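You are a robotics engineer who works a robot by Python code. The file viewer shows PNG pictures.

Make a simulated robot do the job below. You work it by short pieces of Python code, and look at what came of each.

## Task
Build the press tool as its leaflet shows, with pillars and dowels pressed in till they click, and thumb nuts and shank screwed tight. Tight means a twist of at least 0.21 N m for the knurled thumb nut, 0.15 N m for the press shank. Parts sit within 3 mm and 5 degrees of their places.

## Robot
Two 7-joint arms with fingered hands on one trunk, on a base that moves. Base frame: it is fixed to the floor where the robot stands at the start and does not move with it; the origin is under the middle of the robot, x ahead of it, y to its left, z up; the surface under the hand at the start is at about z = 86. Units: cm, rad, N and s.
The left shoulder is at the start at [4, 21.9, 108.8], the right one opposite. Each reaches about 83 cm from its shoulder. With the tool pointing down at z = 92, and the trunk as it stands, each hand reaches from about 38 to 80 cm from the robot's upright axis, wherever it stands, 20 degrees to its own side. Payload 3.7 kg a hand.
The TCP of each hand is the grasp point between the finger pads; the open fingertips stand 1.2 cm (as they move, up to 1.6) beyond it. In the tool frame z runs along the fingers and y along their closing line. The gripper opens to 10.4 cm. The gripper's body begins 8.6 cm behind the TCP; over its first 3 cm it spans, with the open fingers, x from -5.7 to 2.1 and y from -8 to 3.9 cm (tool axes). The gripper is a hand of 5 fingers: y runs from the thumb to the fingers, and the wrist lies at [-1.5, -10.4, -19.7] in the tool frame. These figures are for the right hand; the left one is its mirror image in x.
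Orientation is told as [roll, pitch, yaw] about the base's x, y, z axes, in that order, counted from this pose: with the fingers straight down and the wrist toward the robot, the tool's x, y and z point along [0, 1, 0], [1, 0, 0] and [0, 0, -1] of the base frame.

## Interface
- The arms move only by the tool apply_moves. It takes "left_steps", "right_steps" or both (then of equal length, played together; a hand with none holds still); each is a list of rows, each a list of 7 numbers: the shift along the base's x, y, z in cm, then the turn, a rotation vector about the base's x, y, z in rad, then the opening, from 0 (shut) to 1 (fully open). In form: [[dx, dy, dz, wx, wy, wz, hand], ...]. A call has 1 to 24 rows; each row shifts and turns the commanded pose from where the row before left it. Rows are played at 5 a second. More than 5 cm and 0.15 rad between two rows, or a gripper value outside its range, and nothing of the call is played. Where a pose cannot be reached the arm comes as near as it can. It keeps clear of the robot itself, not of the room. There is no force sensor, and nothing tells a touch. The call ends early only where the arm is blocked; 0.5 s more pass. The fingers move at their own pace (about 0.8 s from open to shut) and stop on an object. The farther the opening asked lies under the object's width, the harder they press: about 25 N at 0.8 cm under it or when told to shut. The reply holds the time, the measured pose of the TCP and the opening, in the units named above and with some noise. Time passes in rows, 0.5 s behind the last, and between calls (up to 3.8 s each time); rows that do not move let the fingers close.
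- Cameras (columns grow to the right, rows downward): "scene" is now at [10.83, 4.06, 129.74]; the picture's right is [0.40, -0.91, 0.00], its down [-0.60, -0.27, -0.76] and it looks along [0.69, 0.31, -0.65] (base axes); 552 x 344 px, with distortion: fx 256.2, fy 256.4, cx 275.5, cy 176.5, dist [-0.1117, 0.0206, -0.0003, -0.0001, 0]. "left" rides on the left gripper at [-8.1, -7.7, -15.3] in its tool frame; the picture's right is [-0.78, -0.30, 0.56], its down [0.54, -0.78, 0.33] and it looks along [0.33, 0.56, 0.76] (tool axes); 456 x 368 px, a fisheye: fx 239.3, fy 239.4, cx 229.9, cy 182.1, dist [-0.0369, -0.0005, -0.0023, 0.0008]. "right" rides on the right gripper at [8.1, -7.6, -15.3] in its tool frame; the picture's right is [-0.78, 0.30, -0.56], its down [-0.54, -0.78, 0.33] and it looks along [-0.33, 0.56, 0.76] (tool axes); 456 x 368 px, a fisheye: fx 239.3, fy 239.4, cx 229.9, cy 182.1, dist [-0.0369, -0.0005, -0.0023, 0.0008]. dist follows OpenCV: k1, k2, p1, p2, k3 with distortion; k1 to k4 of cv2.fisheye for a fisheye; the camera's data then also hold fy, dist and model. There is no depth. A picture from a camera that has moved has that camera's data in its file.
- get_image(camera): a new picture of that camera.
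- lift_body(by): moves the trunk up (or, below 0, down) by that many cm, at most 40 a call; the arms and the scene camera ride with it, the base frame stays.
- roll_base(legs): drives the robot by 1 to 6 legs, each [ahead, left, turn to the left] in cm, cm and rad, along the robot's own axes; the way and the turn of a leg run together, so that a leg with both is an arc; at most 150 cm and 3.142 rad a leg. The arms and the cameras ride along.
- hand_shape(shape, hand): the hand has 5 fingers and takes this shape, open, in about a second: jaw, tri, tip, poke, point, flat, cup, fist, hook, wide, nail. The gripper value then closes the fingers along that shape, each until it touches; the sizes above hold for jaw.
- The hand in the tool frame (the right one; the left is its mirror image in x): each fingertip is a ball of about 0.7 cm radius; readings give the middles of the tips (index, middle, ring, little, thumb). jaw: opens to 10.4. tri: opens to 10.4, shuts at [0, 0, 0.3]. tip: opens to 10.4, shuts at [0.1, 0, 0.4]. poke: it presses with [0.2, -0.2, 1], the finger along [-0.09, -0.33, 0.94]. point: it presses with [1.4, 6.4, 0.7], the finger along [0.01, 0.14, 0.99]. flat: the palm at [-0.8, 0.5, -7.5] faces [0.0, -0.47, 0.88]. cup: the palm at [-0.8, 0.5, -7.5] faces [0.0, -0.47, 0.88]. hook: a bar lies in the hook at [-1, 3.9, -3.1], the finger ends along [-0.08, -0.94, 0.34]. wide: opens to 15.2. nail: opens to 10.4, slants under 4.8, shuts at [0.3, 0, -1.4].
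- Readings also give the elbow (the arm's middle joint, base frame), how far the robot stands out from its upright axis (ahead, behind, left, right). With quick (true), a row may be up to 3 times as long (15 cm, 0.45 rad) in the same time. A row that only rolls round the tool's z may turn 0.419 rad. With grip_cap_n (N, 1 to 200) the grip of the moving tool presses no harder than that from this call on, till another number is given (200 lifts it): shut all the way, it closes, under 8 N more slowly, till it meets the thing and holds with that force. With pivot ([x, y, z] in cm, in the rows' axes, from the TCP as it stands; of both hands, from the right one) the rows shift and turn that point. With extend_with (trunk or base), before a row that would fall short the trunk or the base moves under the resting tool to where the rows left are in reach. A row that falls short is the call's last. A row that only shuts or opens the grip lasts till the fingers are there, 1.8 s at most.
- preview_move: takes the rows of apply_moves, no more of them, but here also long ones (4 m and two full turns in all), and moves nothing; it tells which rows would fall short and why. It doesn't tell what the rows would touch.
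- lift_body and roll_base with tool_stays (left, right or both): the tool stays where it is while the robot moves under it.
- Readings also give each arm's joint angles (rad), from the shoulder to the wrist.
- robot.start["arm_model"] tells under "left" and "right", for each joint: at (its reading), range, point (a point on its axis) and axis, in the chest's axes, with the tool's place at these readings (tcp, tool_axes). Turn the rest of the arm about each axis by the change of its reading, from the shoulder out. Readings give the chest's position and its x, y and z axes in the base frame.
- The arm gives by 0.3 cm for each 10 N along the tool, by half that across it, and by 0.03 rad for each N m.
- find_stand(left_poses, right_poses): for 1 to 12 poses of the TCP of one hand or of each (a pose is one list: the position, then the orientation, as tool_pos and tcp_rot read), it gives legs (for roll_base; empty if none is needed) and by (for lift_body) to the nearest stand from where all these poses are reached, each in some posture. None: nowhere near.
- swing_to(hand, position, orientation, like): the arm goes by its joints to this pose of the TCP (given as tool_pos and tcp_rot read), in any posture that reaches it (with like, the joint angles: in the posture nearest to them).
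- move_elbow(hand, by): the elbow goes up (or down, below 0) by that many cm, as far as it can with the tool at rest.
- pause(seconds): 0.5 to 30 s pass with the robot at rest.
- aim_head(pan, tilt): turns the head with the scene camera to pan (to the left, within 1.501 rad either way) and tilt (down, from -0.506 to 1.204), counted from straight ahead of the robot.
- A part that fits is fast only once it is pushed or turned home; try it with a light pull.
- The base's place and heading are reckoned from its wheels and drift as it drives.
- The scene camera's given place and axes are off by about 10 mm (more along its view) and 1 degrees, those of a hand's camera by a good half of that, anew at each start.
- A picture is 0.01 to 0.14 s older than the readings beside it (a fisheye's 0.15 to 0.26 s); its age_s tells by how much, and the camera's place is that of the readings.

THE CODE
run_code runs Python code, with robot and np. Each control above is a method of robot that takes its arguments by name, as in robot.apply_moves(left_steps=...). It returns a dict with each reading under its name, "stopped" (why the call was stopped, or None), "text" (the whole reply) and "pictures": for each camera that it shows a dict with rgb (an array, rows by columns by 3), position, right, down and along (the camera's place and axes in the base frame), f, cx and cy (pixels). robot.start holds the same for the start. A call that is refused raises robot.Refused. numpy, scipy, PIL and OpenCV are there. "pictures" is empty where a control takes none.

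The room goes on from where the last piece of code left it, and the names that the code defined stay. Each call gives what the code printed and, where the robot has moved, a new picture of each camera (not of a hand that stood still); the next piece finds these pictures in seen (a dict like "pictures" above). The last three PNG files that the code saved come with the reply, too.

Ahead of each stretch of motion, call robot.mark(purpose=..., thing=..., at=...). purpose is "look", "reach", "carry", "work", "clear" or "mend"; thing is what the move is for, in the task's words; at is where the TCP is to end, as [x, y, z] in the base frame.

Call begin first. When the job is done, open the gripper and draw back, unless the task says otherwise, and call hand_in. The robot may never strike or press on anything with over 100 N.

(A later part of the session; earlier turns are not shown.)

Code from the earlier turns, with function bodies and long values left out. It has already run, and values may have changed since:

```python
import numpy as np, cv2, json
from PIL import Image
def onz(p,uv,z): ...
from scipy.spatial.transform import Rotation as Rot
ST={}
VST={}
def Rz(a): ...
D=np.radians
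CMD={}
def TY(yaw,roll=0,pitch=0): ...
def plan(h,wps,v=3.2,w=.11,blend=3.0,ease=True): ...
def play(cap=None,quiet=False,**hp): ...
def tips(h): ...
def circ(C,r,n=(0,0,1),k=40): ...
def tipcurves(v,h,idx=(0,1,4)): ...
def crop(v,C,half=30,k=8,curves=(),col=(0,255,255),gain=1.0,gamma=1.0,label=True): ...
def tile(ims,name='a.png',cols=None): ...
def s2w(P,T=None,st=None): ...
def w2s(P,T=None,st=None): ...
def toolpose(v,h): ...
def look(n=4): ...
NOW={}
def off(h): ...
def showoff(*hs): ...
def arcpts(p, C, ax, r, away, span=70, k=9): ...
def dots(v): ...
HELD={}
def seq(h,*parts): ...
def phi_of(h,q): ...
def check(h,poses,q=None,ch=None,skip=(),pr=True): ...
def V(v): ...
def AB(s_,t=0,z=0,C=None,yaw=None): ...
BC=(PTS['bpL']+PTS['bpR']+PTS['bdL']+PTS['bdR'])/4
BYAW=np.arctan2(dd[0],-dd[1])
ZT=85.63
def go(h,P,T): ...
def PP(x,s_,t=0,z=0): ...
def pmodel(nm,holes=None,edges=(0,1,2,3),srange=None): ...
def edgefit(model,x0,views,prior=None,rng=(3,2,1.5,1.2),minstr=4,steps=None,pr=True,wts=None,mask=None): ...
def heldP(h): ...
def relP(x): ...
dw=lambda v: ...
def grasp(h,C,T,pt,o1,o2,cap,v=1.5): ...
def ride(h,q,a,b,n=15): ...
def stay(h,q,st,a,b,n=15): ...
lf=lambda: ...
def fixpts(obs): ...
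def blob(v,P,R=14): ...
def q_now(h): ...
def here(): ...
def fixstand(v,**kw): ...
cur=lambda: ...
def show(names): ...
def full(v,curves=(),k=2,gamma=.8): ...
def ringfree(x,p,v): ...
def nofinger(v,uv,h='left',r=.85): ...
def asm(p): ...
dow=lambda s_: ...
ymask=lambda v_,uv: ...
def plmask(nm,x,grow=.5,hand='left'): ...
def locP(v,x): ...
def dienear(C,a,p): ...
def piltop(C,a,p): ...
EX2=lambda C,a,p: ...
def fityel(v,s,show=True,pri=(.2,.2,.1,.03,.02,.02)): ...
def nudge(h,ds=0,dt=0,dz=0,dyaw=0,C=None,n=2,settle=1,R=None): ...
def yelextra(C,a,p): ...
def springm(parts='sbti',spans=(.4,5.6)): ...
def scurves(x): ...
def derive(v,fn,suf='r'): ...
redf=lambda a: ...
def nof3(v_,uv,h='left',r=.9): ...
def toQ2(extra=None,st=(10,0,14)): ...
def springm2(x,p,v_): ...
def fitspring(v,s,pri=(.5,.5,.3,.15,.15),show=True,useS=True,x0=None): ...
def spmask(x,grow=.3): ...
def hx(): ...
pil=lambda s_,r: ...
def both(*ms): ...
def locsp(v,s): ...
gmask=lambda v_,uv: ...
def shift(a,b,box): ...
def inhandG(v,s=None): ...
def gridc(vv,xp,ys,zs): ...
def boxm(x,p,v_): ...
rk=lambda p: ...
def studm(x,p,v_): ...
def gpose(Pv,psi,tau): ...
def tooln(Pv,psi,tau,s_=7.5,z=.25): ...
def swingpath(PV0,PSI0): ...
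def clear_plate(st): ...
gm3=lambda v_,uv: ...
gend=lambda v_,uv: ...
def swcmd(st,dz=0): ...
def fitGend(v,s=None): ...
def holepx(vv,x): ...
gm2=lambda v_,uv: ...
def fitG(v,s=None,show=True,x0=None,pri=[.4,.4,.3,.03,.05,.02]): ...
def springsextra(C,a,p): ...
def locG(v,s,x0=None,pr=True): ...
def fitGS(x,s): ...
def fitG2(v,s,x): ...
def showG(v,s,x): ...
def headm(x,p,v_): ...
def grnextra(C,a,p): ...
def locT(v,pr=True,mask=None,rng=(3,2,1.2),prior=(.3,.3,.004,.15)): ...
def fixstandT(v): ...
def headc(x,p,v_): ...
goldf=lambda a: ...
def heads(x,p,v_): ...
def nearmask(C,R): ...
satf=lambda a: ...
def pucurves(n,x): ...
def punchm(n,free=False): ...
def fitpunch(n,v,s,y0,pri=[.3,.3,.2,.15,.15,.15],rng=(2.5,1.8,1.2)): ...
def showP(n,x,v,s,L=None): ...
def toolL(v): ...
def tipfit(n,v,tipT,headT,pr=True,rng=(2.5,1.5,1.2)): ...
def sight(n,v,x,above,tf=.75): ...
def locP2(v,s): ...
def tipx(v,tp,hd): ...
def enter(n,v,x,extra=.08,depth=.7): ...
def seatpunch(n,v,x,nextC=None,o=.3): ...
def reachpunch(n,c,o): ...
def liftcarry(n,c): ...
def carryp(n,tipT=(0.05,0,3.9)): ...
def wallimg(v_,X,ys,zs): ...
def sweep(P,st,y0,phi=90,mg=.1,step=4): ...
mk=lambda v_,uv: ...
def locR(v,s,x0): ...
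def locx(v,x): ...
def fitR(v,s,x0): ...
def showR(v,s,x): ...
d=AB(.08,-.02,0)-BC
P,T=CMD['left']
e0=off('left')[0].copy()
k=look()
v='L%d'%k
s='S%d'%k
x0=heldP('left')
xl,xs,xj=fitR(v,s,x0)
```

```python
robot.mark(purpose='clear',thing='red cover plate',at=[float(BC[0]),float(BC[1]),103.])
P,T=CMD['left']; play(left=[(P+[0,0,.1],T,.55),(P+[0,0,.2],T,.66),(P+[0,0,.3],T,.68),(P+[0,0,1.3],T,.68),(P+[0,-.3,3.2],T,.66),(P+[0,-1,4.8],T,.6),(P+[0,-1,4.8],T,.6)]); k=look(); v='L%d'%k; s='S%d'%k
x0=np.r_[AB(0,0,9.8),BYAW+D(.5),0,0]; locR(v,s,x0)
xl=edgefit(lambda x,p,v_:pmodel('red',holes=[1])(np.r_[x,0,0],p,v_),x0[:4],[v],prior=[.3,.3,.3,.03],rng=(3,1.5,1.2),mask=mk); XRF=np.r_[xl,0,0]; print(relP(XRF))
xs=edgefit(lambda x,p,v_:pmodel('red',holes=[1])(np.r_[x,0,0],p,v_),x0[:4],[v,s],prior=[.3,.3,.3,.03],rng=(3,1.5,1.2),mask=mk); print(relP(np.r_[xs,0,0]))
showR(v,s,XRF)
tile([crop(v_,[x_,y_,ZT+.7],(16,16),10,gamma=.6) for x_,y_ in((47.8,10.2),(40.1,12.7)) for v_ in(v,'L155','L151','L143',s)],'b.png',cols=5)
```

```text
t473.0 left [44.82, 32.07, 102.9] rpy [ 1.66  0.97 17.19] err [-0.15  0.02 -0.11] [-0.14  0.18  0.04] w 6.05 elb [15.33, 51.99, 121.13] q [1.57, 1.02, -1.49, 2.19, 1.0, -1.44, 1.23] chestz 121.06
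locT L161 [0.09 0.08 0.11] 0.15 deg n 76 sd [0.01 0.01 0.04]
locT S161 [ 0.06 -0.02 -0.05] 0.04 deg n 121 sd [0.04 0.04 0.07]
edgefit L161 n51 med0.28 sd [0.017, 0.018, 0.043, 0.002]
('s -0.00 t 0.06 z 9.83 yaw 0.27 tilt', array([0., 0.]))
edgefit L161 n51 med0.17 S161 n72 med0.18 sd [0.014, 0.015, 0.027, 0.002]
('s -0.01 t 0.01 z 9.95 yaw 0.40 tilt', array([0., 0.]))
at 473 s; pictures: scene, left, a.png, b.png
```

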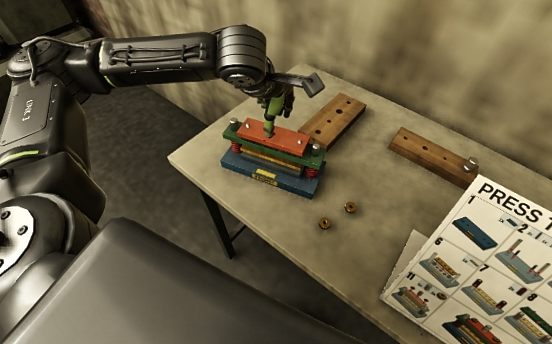

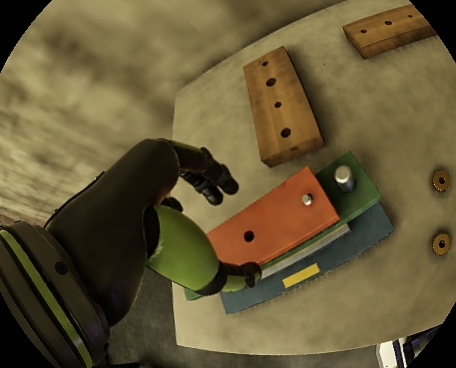

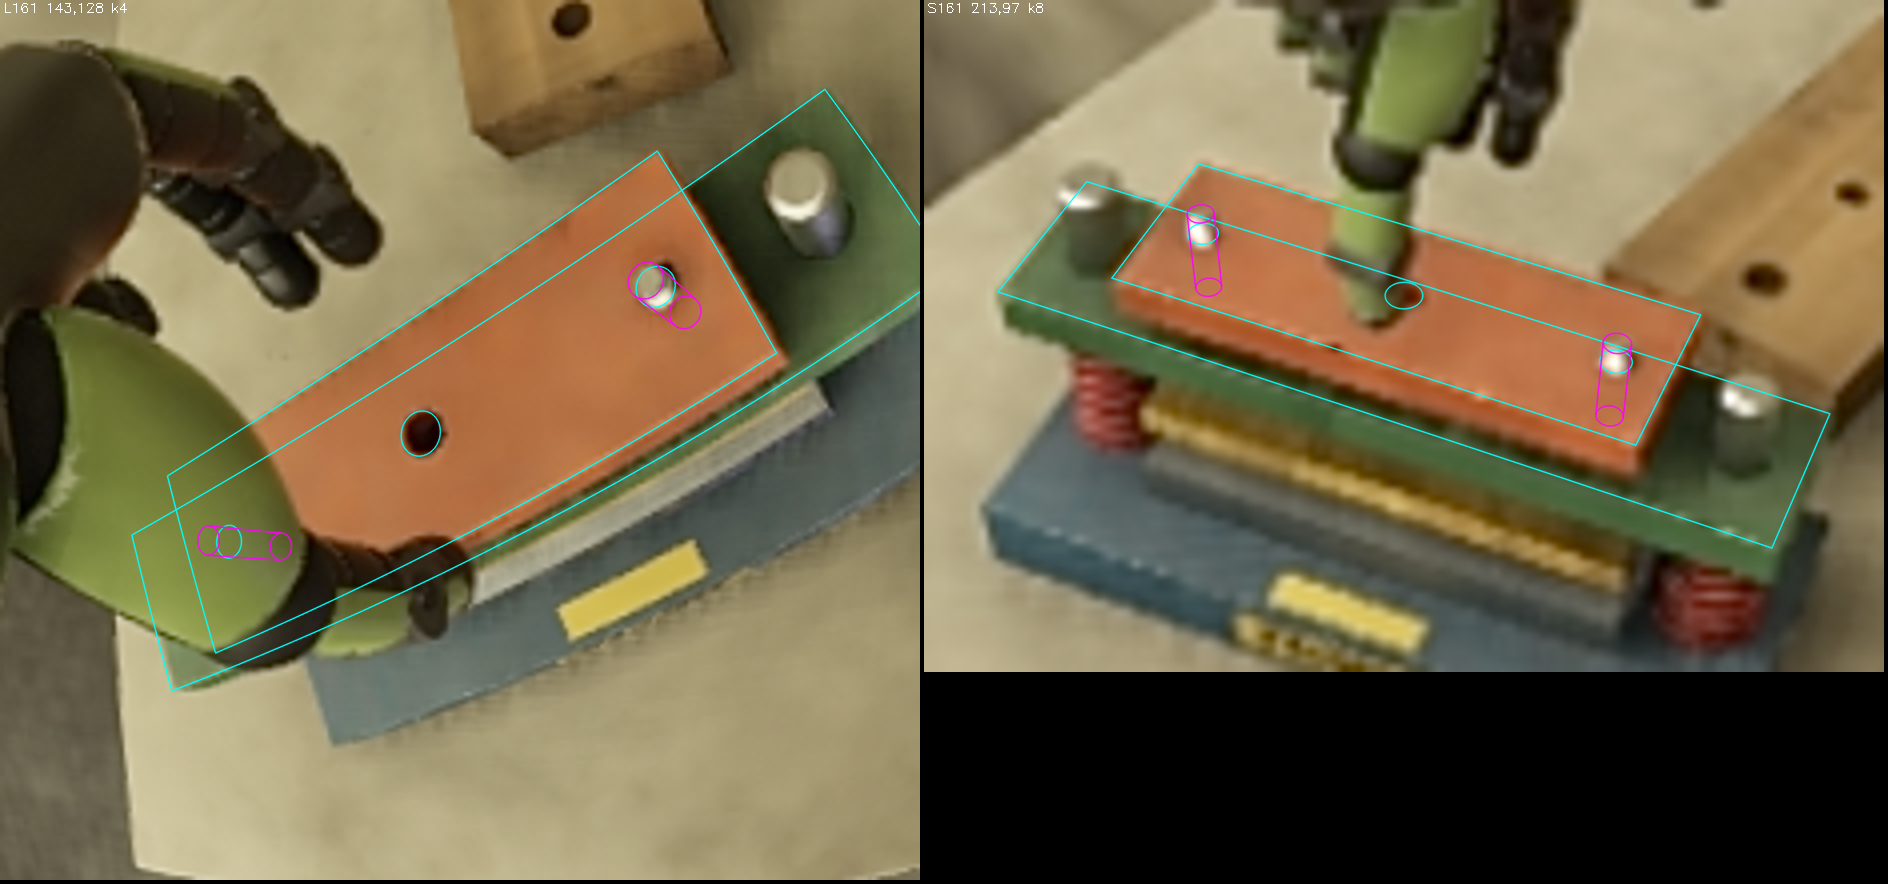

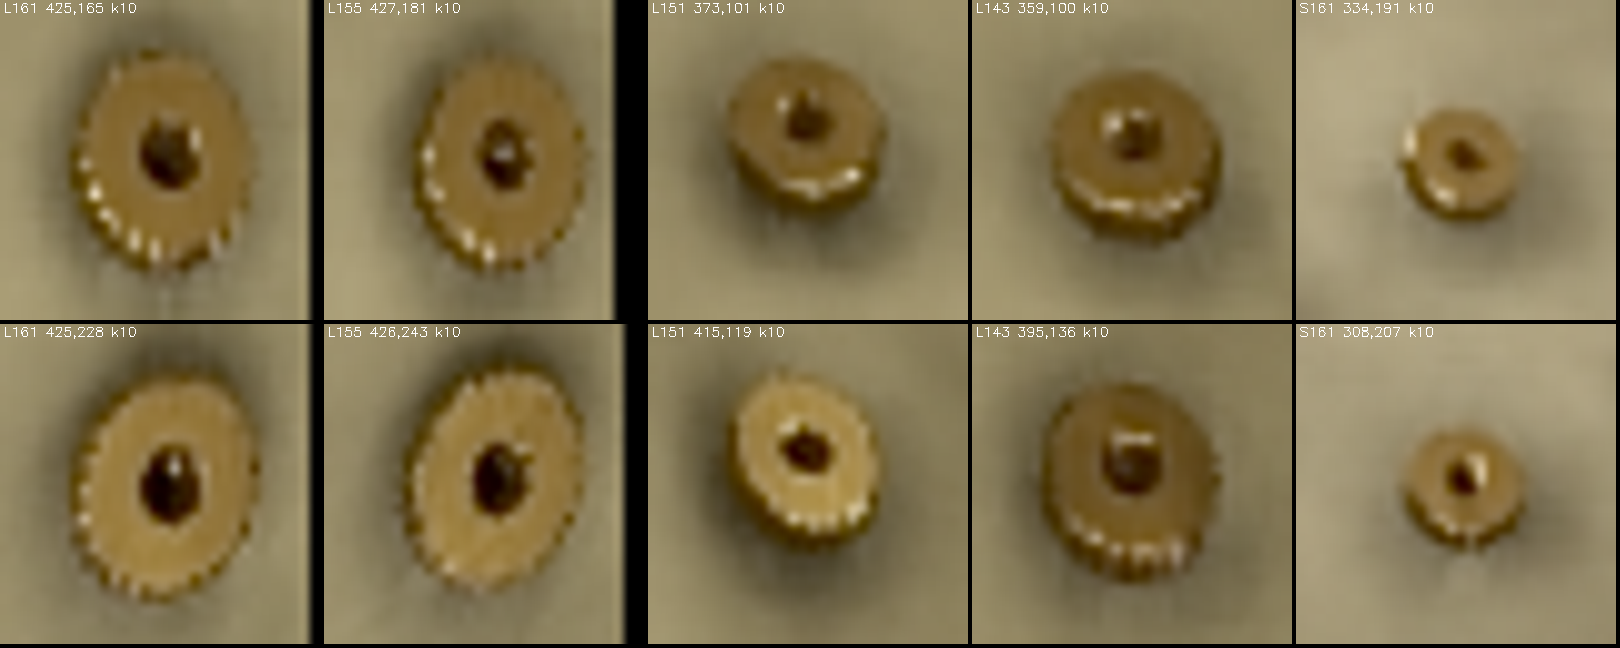

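```python
def nutcurves(x,p,r,h,rh,ax=np.array([0,0,1.]),hole=True):
    C=np.array(x[:3]); d=p['position']-C; d=d-ax*(d@ax); d/=np.linalg.norm(d)
    out=[arcpts(p,C-ax*.1,ax,r,-d,80,15),arcpts(p,C-ax*(h-.1),ax,r,d,80,15)]
    if hole: out.append(circ(C-ax*.05,rh,ax)[::3])
    return out
vs=['L161','L155','L151','L143','L140','L147','S161','S151','S150']
for nm,c0 in(('A',(47.8,10.2)),('B',(40.1,12.7))):
    def m(x,p,v_):
        i=vs.index(v_); o=x[5+2*i:7+2*i]
        return nutcurves(np.r_[x[:2]+o,ZT+x[3]],p,x[2],x[3],x[4])
    x=edgefit(m,np.r_[c0,1.38,1.15,.42,np.zeros(2*len(vs))],vs,prior=[.5,.5,.2,.3,.1]+[.12]*(2*len(vs)),rng=(3,2,1.2),pr=False); print(nm,x[:5],x[5:].reshape(-1,2).round(2).tolist())
    globals()['N'+nm]=x[:5].copy(); globals()['im'+nm]=[crop(v_,[x[0],x[1],ZT+.7],(16,16),10,lambda p:m(x,p,v_),gamma=.6) for v_ in vs[:5]+vs[6:7]]
tile(imA+imB,'b.png',cols=6)
tile([crop(v_,AB(s_,0,10.2),(16,16),12,lambda p:[circ(AB(s_,0,10.55),.33),circ(AB(s_,0,9.85),.4)],gamma=.8) for v_,s_ in(('L161',6.6),('L160',6.6),('S161',6.6),('S161',-6.6))]+[crop(v_,AB(s_,0,9.6),(16,16),12,lambda p:[circ(AB(s_,0,10.55),.33),circ(AB(s_,0,7.64),.4)],gamma=.8) for v_,s_ in(('L150',6.6),('L143',6.6),('L143',-6.6),('L142',-6.6))],'a.png',cols=4)
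```

```text
A [47.91 10.01  1.39  0.99  0.44] [[-0.15, 0.08], [-0.1, -0.03], [0.01, -0.41], [-0.04, -0.01], [0.01, -0.01], [-0.01, -0.07], [0.09, 0.16], [0.12, 0.15], [0.08, 0.11]]
B [40.37 12.46  1.38  0.36  0.43] [[-0.29, -0.02], [-0.27, -0.12], [-0.06, 0.28], [-0.07, -0.34], [-0.02, -0.33], [-0.01, -0.45], [0.27, 0.43], [0.22, 0.16], [0.25, 0.39]]
at 473 s; pictures: b.png, a.png
```

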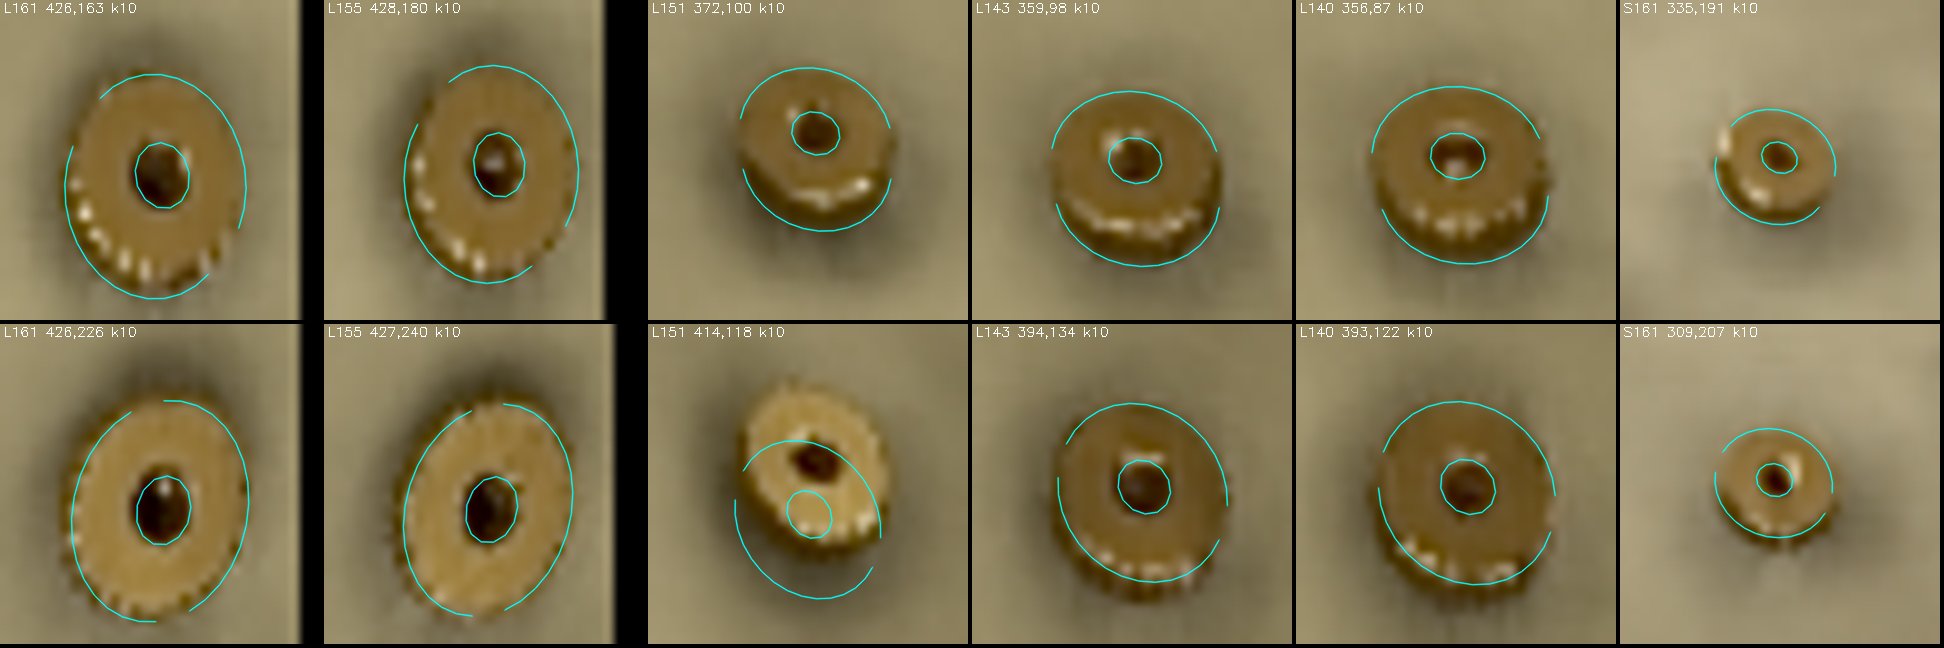

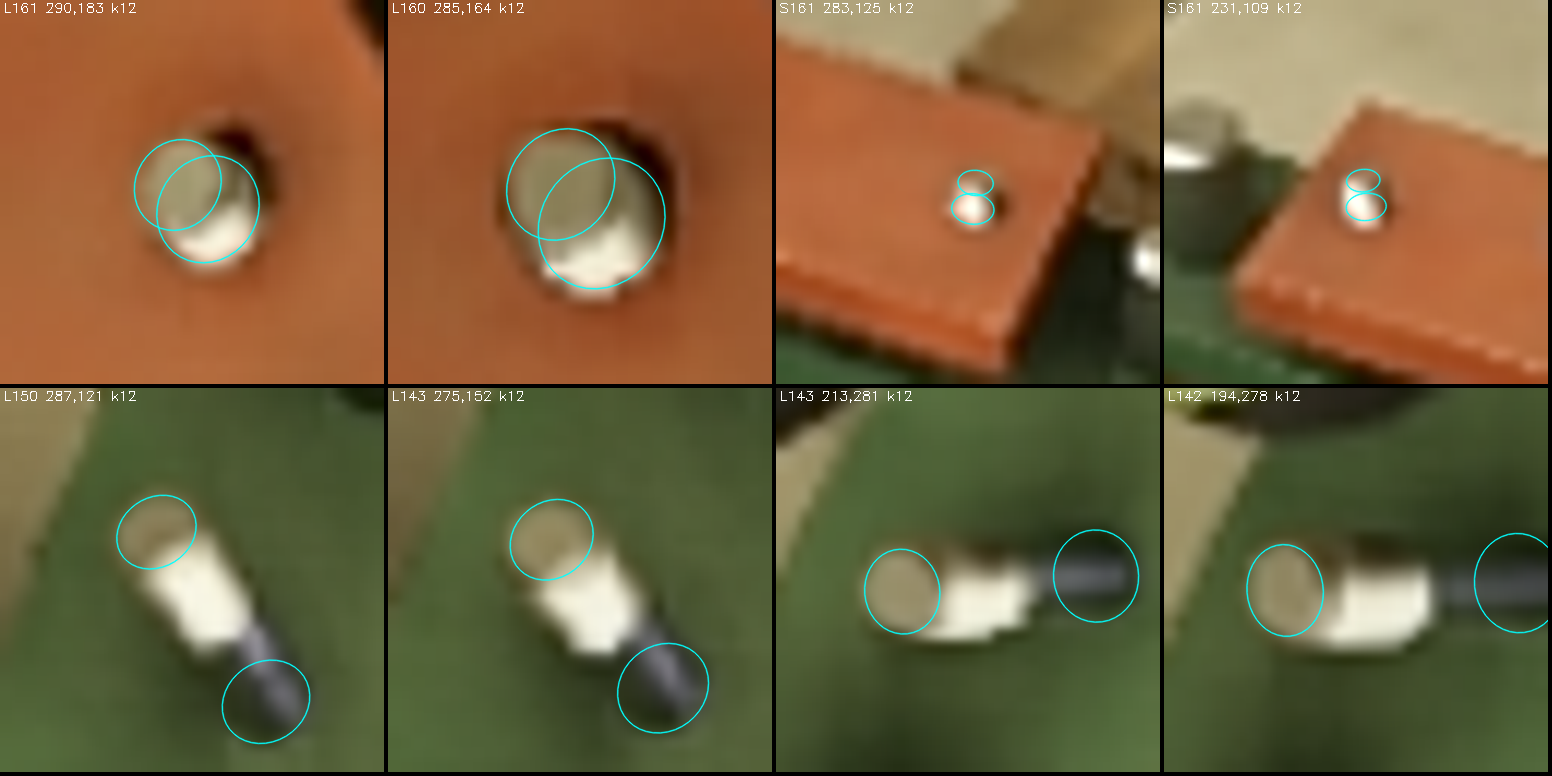

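```python
for v_,st in VST.items():
    if v_[0]=='L' and st.get('left_shape')=='nail': print(v_,st['left_grip_width'],st['left_fingertips'][0],st['left_fingertips'][1],st['left_fingertips'][4],np.round(toolpose(v_,'left')[0],2))
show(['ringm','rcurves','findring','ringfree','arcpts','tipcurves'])
```

```text
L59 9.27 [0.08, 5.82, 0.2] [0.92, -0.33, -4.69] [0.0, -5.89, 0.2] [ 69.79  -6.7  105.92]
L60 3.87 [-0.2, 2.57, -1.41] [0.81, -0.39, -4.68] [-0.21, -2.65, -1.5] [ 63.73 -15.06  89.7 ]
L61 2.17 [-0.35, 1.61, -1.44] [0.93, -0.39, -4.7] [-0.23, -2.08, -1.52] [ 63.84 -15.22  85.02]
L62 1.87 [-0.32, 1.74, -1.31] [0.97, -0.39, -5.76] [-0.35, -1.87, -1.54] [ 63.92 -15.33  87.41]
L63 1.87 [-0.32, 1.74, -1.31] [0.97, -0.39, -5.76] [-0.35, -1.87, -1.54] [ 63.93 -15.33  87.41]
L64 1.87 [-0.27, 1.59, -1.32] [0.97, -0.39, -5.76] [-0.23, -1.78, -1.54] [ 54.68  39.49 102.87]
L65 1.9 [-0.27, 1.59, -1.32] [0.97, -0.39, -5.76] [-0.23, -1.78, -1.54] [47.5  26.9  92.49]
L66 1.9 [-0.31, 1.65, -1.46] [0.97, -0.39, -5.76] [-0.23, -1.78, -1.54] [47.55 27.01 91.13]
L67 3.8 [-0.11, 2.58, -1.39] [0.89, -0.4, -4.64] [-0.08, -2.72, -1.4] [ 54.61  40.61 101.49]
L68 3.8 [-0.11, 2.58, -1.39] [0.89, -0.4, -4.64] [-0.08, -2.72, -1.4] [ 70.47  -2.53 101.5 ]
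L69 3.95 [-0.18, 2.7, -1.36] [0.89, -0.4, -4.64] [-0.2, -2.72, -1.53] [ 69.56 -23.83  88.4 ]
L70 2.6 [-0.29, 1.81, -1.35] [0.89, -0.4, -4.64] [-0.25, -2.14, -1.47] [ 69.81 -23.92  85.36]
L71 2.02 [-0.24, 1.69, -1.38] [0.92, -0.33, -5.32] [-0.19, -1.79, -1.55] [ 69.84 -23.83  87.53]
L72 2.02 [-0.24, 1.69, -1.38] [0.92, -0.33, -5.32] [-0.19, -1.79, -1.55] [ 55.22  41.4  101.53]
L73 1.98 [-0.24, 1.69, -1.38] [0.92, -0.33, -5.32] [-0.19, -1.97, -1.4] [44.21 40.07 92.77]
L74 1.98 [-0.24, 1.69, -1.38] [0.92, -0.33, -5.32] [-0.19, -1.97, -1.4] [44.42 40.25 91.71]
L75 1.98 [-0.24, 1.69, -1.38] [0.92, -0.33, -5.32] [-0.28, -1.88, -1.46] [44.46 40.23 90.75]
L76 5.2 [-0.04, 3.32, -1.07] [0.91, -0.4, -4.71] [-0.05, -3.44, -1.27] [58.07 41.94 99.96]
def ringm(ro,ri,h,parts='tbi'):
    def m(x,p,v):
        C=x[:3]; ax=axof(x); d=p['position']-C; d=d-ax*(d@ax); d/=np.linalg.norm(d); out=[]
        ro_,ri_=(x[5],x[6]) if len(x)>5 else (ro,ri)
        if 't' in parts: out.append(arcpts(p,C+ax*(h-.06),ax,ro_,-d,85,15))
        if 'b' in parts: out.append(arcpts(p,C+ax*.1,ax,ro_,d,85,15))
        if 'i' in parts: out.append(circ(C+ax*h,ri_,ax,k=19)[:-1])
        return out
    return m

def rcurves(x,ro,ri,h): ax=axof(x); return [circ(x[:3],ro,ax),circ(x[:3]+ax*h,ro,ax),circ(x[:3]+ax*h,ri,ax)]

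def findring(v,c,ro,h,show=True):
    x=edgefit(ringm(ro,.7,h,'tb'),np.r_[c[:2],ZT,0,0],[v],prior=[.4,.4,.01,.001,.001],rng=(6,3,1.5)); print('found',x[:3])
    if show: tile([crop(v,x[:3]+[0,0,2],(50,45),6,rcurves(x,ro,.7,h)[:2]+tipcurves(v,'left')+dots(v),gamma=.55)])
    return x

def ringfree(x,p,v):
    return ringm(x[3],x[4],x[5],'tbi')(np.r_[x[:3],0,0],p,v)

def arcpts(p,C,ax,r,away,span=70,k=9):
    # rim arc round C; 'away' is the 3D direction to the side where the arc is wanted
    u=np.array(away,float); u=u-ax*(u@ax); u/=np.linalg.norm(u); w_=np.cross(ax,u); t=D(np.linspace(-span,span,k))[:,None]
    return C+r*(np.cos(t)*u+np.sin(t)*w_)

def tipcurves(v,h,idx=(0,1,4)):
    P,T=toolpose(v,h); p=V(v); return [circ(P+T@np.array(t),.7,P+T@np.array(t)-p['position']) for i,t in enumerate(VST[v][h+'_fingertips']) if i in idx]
at 473 s; pictures: none, as the robot has not moved
```

```python
def TYp(yaw,p=-2.): return Rz(D(yaw))@Rot.from_rotvec([0,D(p),0]).as_matrix()@TY(0)
ZR=9.87; NUTH=1.0; NUTR=1.4
NB=np.array([40.15,12.65,ZT]); NA=np.array([47.85,10.15,ZT])
P,Tc=go('left',NB+[0,0,4.6],TYp(-12)); P0=CMD['left'][0]
ps=plan('left',[(P0+[-2,-14,1],None,.45),(P+[0,0,4],Tc,.4),(P,Tc,.39)],v=3,blend=[6,2]); ps+=ps[-1:]; Q=check('left',ps)
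for s_ in(-6.6,6.6):
    C=w2s(AB(s_,0,11.5)); pp=seq('left',([(C+[0,0,3],w2s(BC,TYp(45))[1],.4),(C,None,.4)],{}),([(C,w2s(BC,TYp(-35))[1]),(C,w2s(BC,TYp(-120))[1])],{}))
    Q2_=check('left',pp,skip=('studL','studR')); print(np.round(Q2_[[len(pp)-22,-12,-1]],2))
print(phi_of('left',ST['left_joint angles']))
```

```text
left 13 rows; clear: leaf 14.4(cam,12) | margin 0.14 j4 | end q [ 1.3   0.64 -1.77  2.33  0.49 -1.3   1.41] phi 88 elb [ 25.  45. 114.] miss 0.0
left 37 rows; clear: leaf 24.6(cam,0), pilL 4.2(hand,7) | margin 0.18 j6 | end q [ 1.48  0.85 -1.48  1.21  2.15 -1.83 -1.9 ] phi 87 elb [ 20.  49. 119.] miss 0.0
[[ 1.49  1.34 -1.55  2.13  1.11 -0.97  0.7 ]
 [ 1.45  1.21 -1.48  1.66  2.08 -1.13 -0.99]
 [ 1.48  0.85 -1.48  1.21  2.15 -1.83 -1.9 ]]
left 37 rows; clear: leaf 16.1(cam,7), pilR 4.2(hand,35) | margin 0.17 j6 | end q [ 1.47  0.63 -1.45  1.29  2.15 -1.67 -1.64] phi 85 elb [ 26.  45. 119.] miss 0.0
[[ 1.52  0.96 -1.58  2.18  0.91 -1.2   1.12]
 [ 1.48  0.98 -1.51  1.8   1.88 -0.97 -0.59]
 [ 1.47  0.63 -1.45  1.29  2.15 -1.67 -1.64]]
87.78392865997186
at 473 s; pictures: none, as the robot has not moved
```

```python
robot.mark(purpose='reach',thing='knurled thumb nut',at=[40.15,12.65,87.0])
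play(left=ps); tips('left'); k=look(); showoff('left'); v='L%d'%k; s='S%d'%k
def findnut(v,c,s=None):
    x=edgefit(lambda x,p,v_:nutcurves(x,p,x[3],x[4],x[5]),np.r_[c[:2],ZT+NUTH,1.4,1.,.44],[v],prior=[.4,.4,.03,.1,.2,.1],rng=(5,3,1.5,1.2),mask=mk); print('nut',x)
    tile([crop(v,x[:3]-[0,0,.5],(24,22),10,lambda p:nutcurves(x,p,*x[3:6])+dots(v),gamma=.6),crop(v,x[:3]-[0,0,.5],(24,22),10,gamma=.6)]); return x
xn=findnut(v,NB)
```

```text
t476.3 left [39.86, 12.74, 90.73] rpy [ -0.17  -2.35 -11.52] err [-0.04 -0.11  0.26] [-0.12 -0.15 -0.27] w 4.1 elb [24.69, 45.35, 113.73] q [1.3, 0.64, -1.76, 2.33, 0.49, -1.31, 1.41] chestz 120.98
left tri [[-0.96, 2.86, 0.34], [0.85, 2.76, 0.37], [2.57, -0.69, -5.6], [3.65, -0.82, -6.13], [0.0, -2.78, 0.28]]
left cam-derived [40.04 12.93 90.39] [ -0.08  -2.34 -11.51] minus cmd [ 0.13  0.08 -0.08] [-0.04 -0.16 -0.26]
edgefit L162 n37 med0.47 sd [0.023, 0.02, 0.03, 0.02, 0.093, 0.017]
nut [39.9  12.56 86.63  1.29  0.86  0.53]
at 476 s; pictures: scene, left, a.png
```

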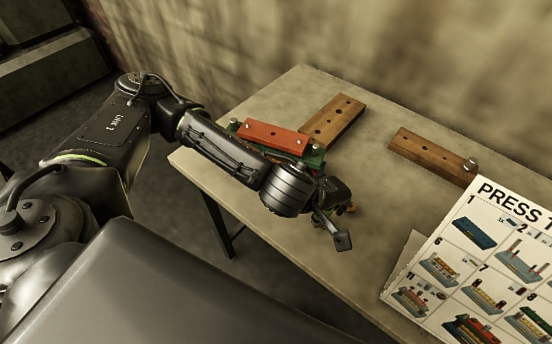

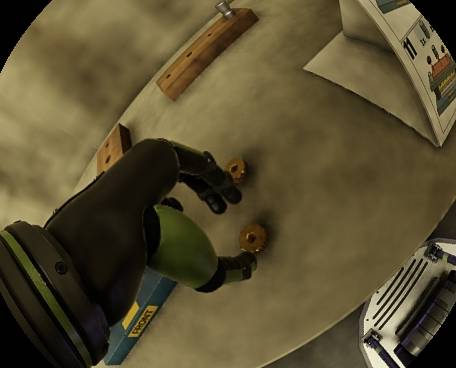

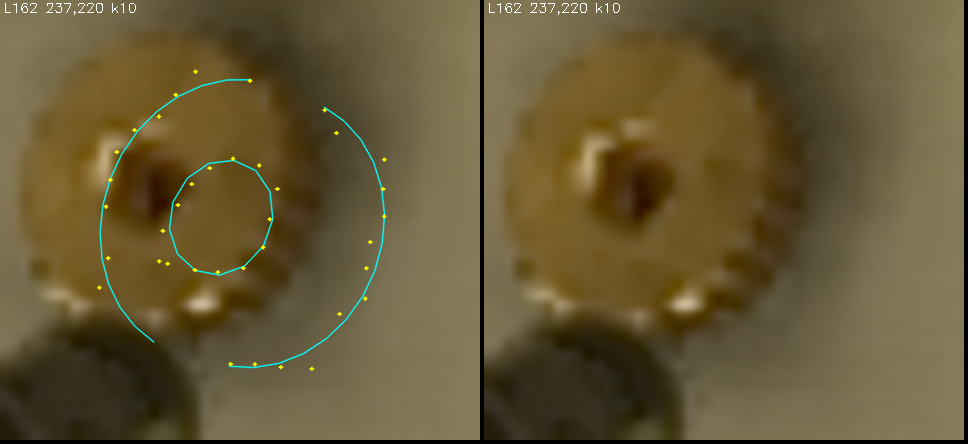

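```python
c0=onz(V(v),np.array([251.3,237.3]),ZT+1.)[0]; print(c0)
def findnut(v,c,z=None):
    x=edgefit(lambda x,p,v_:nutcurves(x,p,x[3],x[4],x[5]),np.r_[c[:2],z or ZT+NUTH,1.4,1.,.44],[v],prior=[.4,.4,.03,.1,.2,.1],rng=(3,2,1.5,1.2),mask=mk); print('nut',x)
    tile([crop(v,x[:3]-[0,0,.5],(24,22),10,lambda p:nutcurves(x,p,*x[3:6])+dots(v),gamma=.6),crop(v,x[:3]-[0,0,.5],(24,22),10,gamma=.6)]); return x
xn=findnut(v,c0)
print(s2w(*NOW['left'])[0])
for v_ in('S161','S155','L161','L143','L140'):
    print(v_,edgefit(lambda x,p,v_:nutcurves(np.r_[x,ZT+1],p,1.4,1.,.44),[40.2,12.6],[v_],prior=[.4,.4],rng=(3,2,1.2),pr=False))
```

```text
[40.68 12.92 86.63]
edgefit L162 n38 med0.23 sd [0.022, 0.017, 0.03, 0.018, 0.072, 0.012]
nut [40.68 12.99 86.63  1.43  0.98  0.44]
[40.43 12.57 90.39]
S161 [40.37 12.7 ]
S155 [40.41 12.64]
L161 [40.11 12.65]
L143 [40.25 12.5 ]
L140 [40.25 12.51]
at 476 s; pictures: a.png
```

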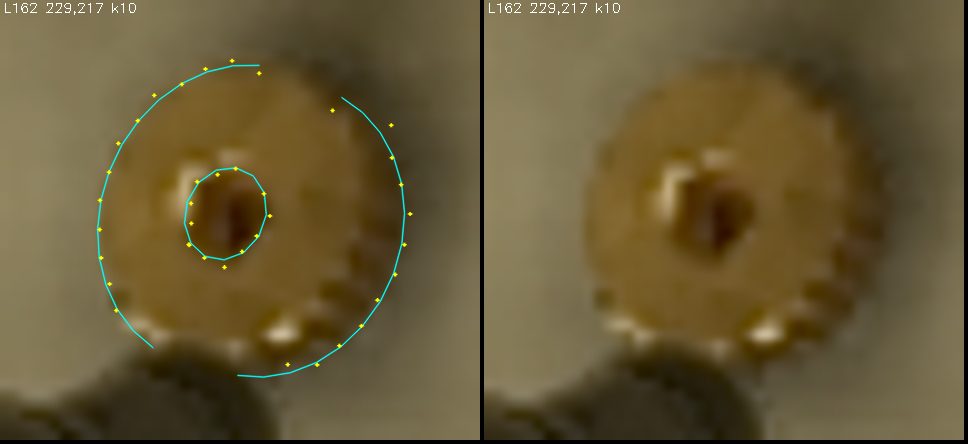

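```python
def centre_px(v_,c,z=ZT+1.):
    x=edgefit(lambda x,p,v_:nutcurves(np.r_[x[:2],z],p,x[2],1.,.44),[c[0],c[1],1.4],[v_],prior=[.4,.4,.1],rng=(2.5,1.5,1.2),pr=False,mask=mk if v_[0]=='L' else None); return np.r_[x[:2],z],x[2],edgefit.cost
def trinut(vs,cs):
    A=np.zeros((3,3));b=np.zeros(3);R=[]
    for v_,c in zip(vs,cs):
        C,r,cost=centre_px(v_,c); o=V(v_)['position']; d=C-o; dist=np.linalg.norm(d); d/=dist; M=np.eye(3)-np.outer(d,d); w=1/(dist*.004+.1)**2; A+=M*w;b+=M@o*w;R.append((v_,M,o,C,r,d))
    X=np.linalg.solve(A,b); print(X,X[2]-ZT)
    for v_,M,o,C,r,d in R: print('  ',v_,C[:2].round(2),'r %.2f'%r,'ray',(d[:2]/-d[2]).round(2),'res',(M@(X-o)).round(2))
trinut(['L162','L161','L155','L143','L140','L147','S161','S155','S150','S151'],[(40.68,12.99),(40.11,12.65),(40.11,12.6)]+[(40.25,12.5)]*3+[(40.37,12.7)]*4)
trinut(['L161','L155','L143','L140','L147','S161','S155','S150','S151'],[(47.8,10.1)]*5+[(48,10.15)]*4)
print(onz(V(v),np.array([236.5,169.]),ZT+1.))
old=[v_ for v_ in VST if v_[0]=='R' and np.linalg.norm(V(v_)['position']-NA)<34]; print(old)
```

```text
[40.19 12.74 87.18] 1.552629802362901
   L162 [40.68 12.99] r 1.42 ray [0.53 0.35] res [-0.14 -0.03 -0.09]
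   L161 [40.14 12.58] r 1.26 ray [-0.02 -0.29] res [ 0.04  0.   -0.  ]
   L155 [40.13 12.46] r 1.29 ray [-0.06 -0.31] res [ 0.03  0.1  -0.03]
   L143 [40.25 12.5 ] r 1.40 ray [ 0.12 -0.57] res [ 0.01 -0.06  0.03]
   L140 [40.25 12.51] r 1.39 ray [ 0.17 -0.56] res [ 0.03 -0.06  0.04]
   L147 [40.25 12.49] r 1.40 ray [ 0.2  -0.66] res [ 0.04 -0.07  0.06]
   S161 [40.37 12.84] r 1.27 ray [0.51 0.15] res [ 0.09 -0.03  0.04]
   S155 [40.41 12.64] r 1.39 ray [0.51 0.15] res [0.04 0.17 0.04]
   S150 [40.48 12.78] r 1.25 ray [0.43 0.18] res [-0.05  0.07 -0.01]
   S151 [40.32 12.65] r 1.36 ray [ 0.41 -0.05] res [0.09 0.07 0.03]
[47.76 10.17 87.01] 1.3790455809613462
   L161 [47.79 10.01] r 1.29 ray [ 0.23 -0.37] res [0.05 0.03 0.  ]
   L155 [47.86  9.88] r 1.29 ray [ 0.18 -0.39] res [-0.03  0.12 -0.05]
   L143 [47.87  9.99] r 1.39 ray [ 0.37 -0.65] res [ 0.02 -0.04  0.03]
   L140 [47.91 10.  ] r 1.40 ray [ 0.44 -0.64] res [-0.   -0.05  0.03]
   L147 [47.89  9.94] r 1.39 ray [ 0.46 -0.74] res [ 0.03 -0.03  0.03]
   S161 [48.   10.18] r 1.38 ray [0.65 0.1 ] res [0.   0.04 0.01]
   S155 [47.81 10.33] r 1.08 ray [0.65 0.1 ] res [ 0.14 -0.13  0.08]
   S150 [48.16 10.22] r 1.22 ray [0.57 0.14] res [-0.14  0.01 -0.08]
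   S151 [48.14 10.16] r 1.26 ray [ 0.56 -0.1 ] res [-0.13 -0.03 -0.07]
[[48.   10.22 86.63]]
[]
at 476 s; pictures: none, as the robot has not moved
```

```python
c=np.array([40.43,12.82,ZT+1.13])
vs=grasp('left',c,TYp(-12),(0,.08,.37),.39,.38,8); v=vs[0]
Pw,Tw=s2w(*NOW['left']); print(Pw)
for z in(86.8,87.0,87.2):
    x=edgefit(lambda x,p,v_:nutcurves(np.r_[x[:2],z],p,x[2],x[3],x[4]),np.r_[c[:2]+np.array([.5,.35])*(87.05-z),1.4,1.,.44],[v],prior=[.4,.4,.1,.2,.1],rng=(4,2,1.5,1.2),mask=mk); print(z,x,Tw.T@(np.r_[x[:2],z]-Pw))
xn=np.r_[x[:2],z]
tile([crop(v,xn-[0,0,.5],(36,34),8,lambda p:nutcurves(xn,p,*x[2:5])+dots(v)+tipcurves(v,'left'),gamma=.6),crop(v,xn-[0,0,.5],(36,34),8,gamma=.6)])
```

```text
t479.5 left [39.48, 13.15, 87.26] rpy [  0.29  -1.78 -11.  ] err [-0.32  0.03  0.05] [ 0.29  0.01 -0.13] w 2.28 elb [24.05, 45.49, 112.06] q [1.23, 0.63, -1.82, 2.28, 0.39, -1.27, 1.42] chestz 121.28
left tri [[-0.88, 1.77, 0.36], [0.89, 1.74, 0.28], [2.59, -0.77, -6.18], [3.67, -0.78, -6.68], [-0.03, -1.82, 0.39]]
left cam-derived [39.75 13.32 87.13] [  0.37  -1.75 -10.99] minus cmd [-0.06  0.2  -0.07] [ 0.37  0.01 -0.11]
[40.15 12.96 87.13]
edgefit L163 n29 med0.35 sd [0.015, 0.014, 0.017, 0.069, 0.012]
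86.8 [40.39 12.99  1.35  1.11  0.52] [0.08 0.22 0.34]
edgefit L163 n29 med0.32 sd [0.014, 0.013, 0.017, 0.066, 0.011]
87.0 [40.27 12.92  1.34  1.11  0.52] [-0.02  0.12  0.14]
edgefit L163 n29 med0.36 sd [0.014, 0.013, 0.017, 0.066, 0.011]
87.2 [40.14 12.84  1.32  1.1   0.51] [-0.12  0.02 -0.07]
at 480 s; pictures: scene, left, a.png
```

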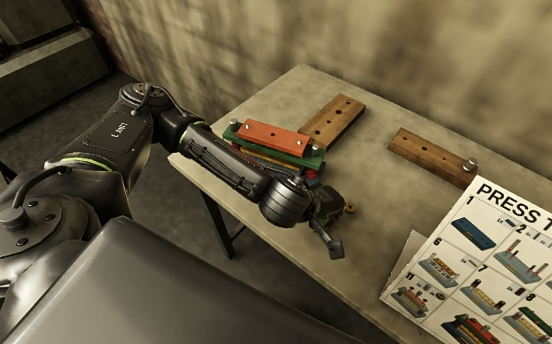

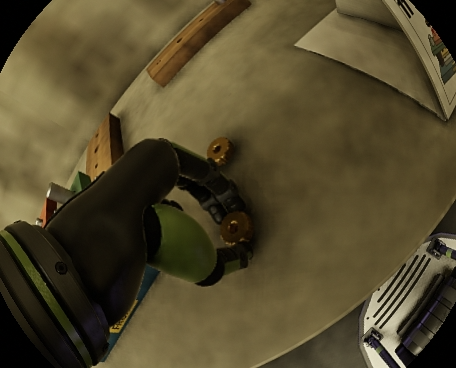

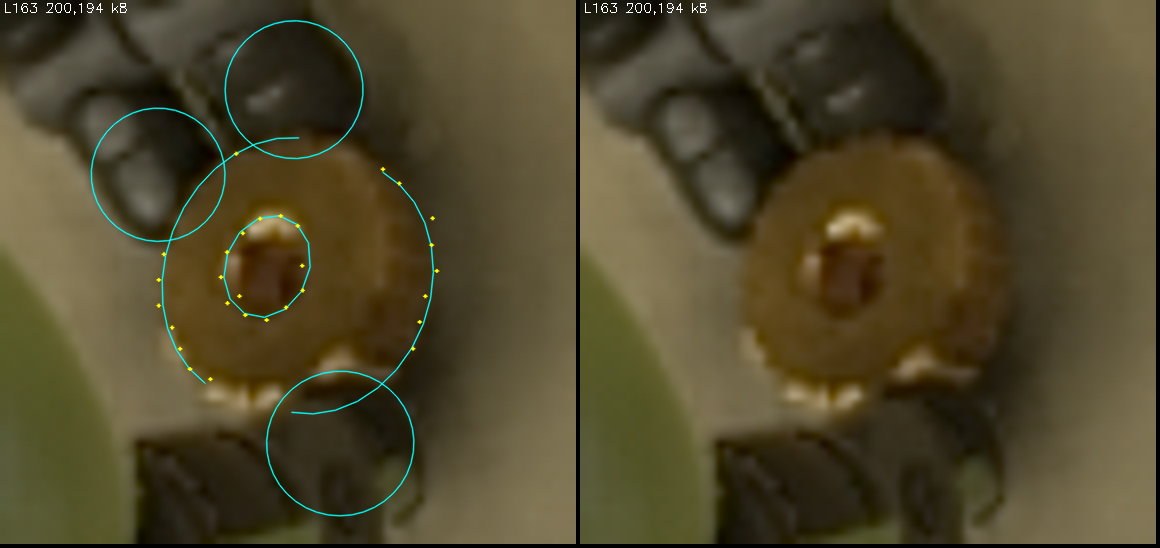

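```python
NT=np.array([0.0,.09,.12]); ZS=10.55; NH=1.15
def carrynut(s_,yaw=42):
    robot.mark(purpose='carry',thing='knurled thumb nut',at=[float(a) for a in AB(s_,0,11.8)])
    Pw,Tw=s2w(*NOW['left']); HELD['left']=(NT.copy(),Tw.T@[0,0,1.]); T=TYp(yaw)
    P,Tc=go('left',AB(s_,0,ZS+NH+.8)-T@NT,T); P0,T0_=CMD['left']
    ps=[(P0+[0,0,z],T0_,0.) for z in(0.1,.5,1.2)]
    ps=seq('left',ps,([(np.r_[P0[:2]+[-1,0],P[2]+2.5],T0_,0.),(P+[0,0,3],Tc,0.),(P,Tc,0.)],dict(v=2.8,blend=[4,2]))); ps+=ps[-1:]*2
    check('left',ps); return ps
ps=carrynut(-6.6); print(np.array([s2w(p_[0]) for p_ in ps]).round(1)[::2])
```

```text
left 23 rows; clear: leaf 13.3(cam,0), table 4.7(hand,0), pilL 5.4(hand,22), studL 5.3(hand,21) | margin 0.06 j4 | end q [ 1.54  1.13 -1.56  2.19  0.87 -1.55  1.57] phi 90 elb [ 12.  53. 121.] miss 0.0
[[ 40.2  12.8  87.3]
 [ 40.2  12.8  88.4]
 [ 40.   12.8  91.4]
 [ 39.7  12.8  96.8]
 [ 39.4  13.4 102.1]
 [ 40.1  18.2 103.7]
 [ 41.   23.6 103.8]
 [ 42.   28.9 103.9]
 [ 42.9  34.3 104. ]
 [ 43.7  38.9 103.1]
 [ 43.7  39.  101.1]
 [ 43.7  39.  101.1]]
at 480 s; pictures: none, as the robot has not moved
```

```python
def carrynut(s_,yaw=42,out=(5,1)):
    robot.mark(purpose='carry',thing='knurled thumb nut',at=[float(a) for a in AB(s_,0,11.8)])
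    Pw,Tw=s2w(*NOW['left']); HELD['left']=(NT.copy(),Tw.T@[0,0,1.]); T=TYp(yaw)
    P,Tc=go('left',AB(s_,0,ZS+NH+.8)-T@NT,T); P0,T0_=CMD['left']
    ps=[(P0+[0,0,z],T0_,0.) for z in(0.1,.5,1.2)]
    ps=seq('left',ps,([(np.r_[P0[:2]+out,P[2]+2.3],T0_,0.),(P+[0,0,2.5],Tc,0.),(P,Tc,0.)],dict(v=2.8,blend=[4,2]))); ps+=ps[-1:]*2
    check('left',ps); return ps
ps=carrynut(-6.6)
play(left=ps); k=look(); v='L%d'%k; s='S%d'%k; tips('left'); showoff('left')
Image.fromarray(V(v)['rgb'].astype(np.uint8)).resize((912,736),Image.BICUBIC).save('c.png')
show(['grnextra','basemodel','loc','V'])
```

```text
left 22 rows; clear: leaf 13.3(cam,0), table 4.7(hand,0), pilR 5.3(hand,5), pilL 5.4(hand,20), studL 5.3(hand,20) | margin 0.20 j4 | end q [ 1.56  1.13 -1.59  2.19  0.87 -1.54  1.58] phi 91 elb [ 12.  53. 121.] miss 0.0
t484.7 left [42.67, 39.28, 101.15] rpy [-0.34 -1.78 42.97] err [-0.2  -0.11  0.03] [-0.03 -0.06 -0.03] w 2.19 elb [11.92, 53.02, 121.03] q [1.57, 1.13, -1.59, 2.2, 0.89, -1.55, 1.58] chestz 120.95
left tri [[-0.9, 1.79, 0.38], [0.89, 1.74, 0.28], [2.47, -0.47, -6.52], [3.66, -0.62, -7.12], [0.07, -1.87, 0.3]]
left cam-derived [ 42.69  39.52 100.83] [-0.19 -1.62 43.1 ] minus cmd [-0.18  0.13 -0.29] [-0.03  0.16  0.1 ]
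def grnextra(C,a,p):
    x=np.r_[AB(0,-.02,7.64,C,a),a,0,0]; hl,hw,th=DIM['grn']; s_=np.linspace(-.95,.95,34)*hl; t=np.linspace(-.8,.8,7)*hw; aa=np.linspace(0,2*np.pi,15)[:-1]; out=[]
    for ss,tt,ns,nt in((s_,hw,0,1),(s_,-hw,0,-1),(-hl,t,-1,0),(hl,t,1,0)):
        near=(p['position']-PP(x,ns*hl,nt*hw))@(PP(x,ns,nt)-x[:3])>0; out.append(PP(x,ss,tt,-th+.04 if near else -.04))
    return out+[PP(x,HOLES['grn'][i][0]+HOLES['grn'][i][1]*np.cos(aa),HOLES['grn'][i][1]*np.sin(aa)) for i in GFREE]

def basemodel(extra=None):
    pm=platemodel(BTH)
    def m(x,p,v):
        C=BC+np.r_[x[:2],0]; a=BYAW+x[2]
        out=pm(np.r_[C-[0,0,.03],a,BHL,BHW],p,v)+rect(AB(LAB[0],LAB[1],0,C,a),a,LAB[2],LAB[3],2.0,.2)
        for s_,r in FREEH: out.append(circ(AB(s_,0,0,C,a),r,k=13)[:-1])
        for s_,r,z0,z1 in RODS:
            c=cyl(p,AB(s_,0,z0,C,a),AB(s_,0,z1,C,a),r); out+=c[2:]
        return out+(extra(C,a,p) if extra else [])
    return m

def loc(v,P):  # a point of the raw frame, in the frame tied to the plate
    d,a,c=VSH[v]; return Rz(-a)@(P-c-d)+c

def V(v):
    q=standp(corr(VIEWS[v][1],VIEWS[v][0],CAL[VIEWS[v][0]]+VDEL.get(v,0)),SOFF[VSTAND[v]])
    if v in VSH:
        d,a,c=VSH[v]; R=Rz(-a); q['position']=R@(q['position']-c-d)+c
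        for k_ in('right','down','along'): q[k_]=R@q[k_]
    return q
at 485 s; pictures: scene, left, c.png
```

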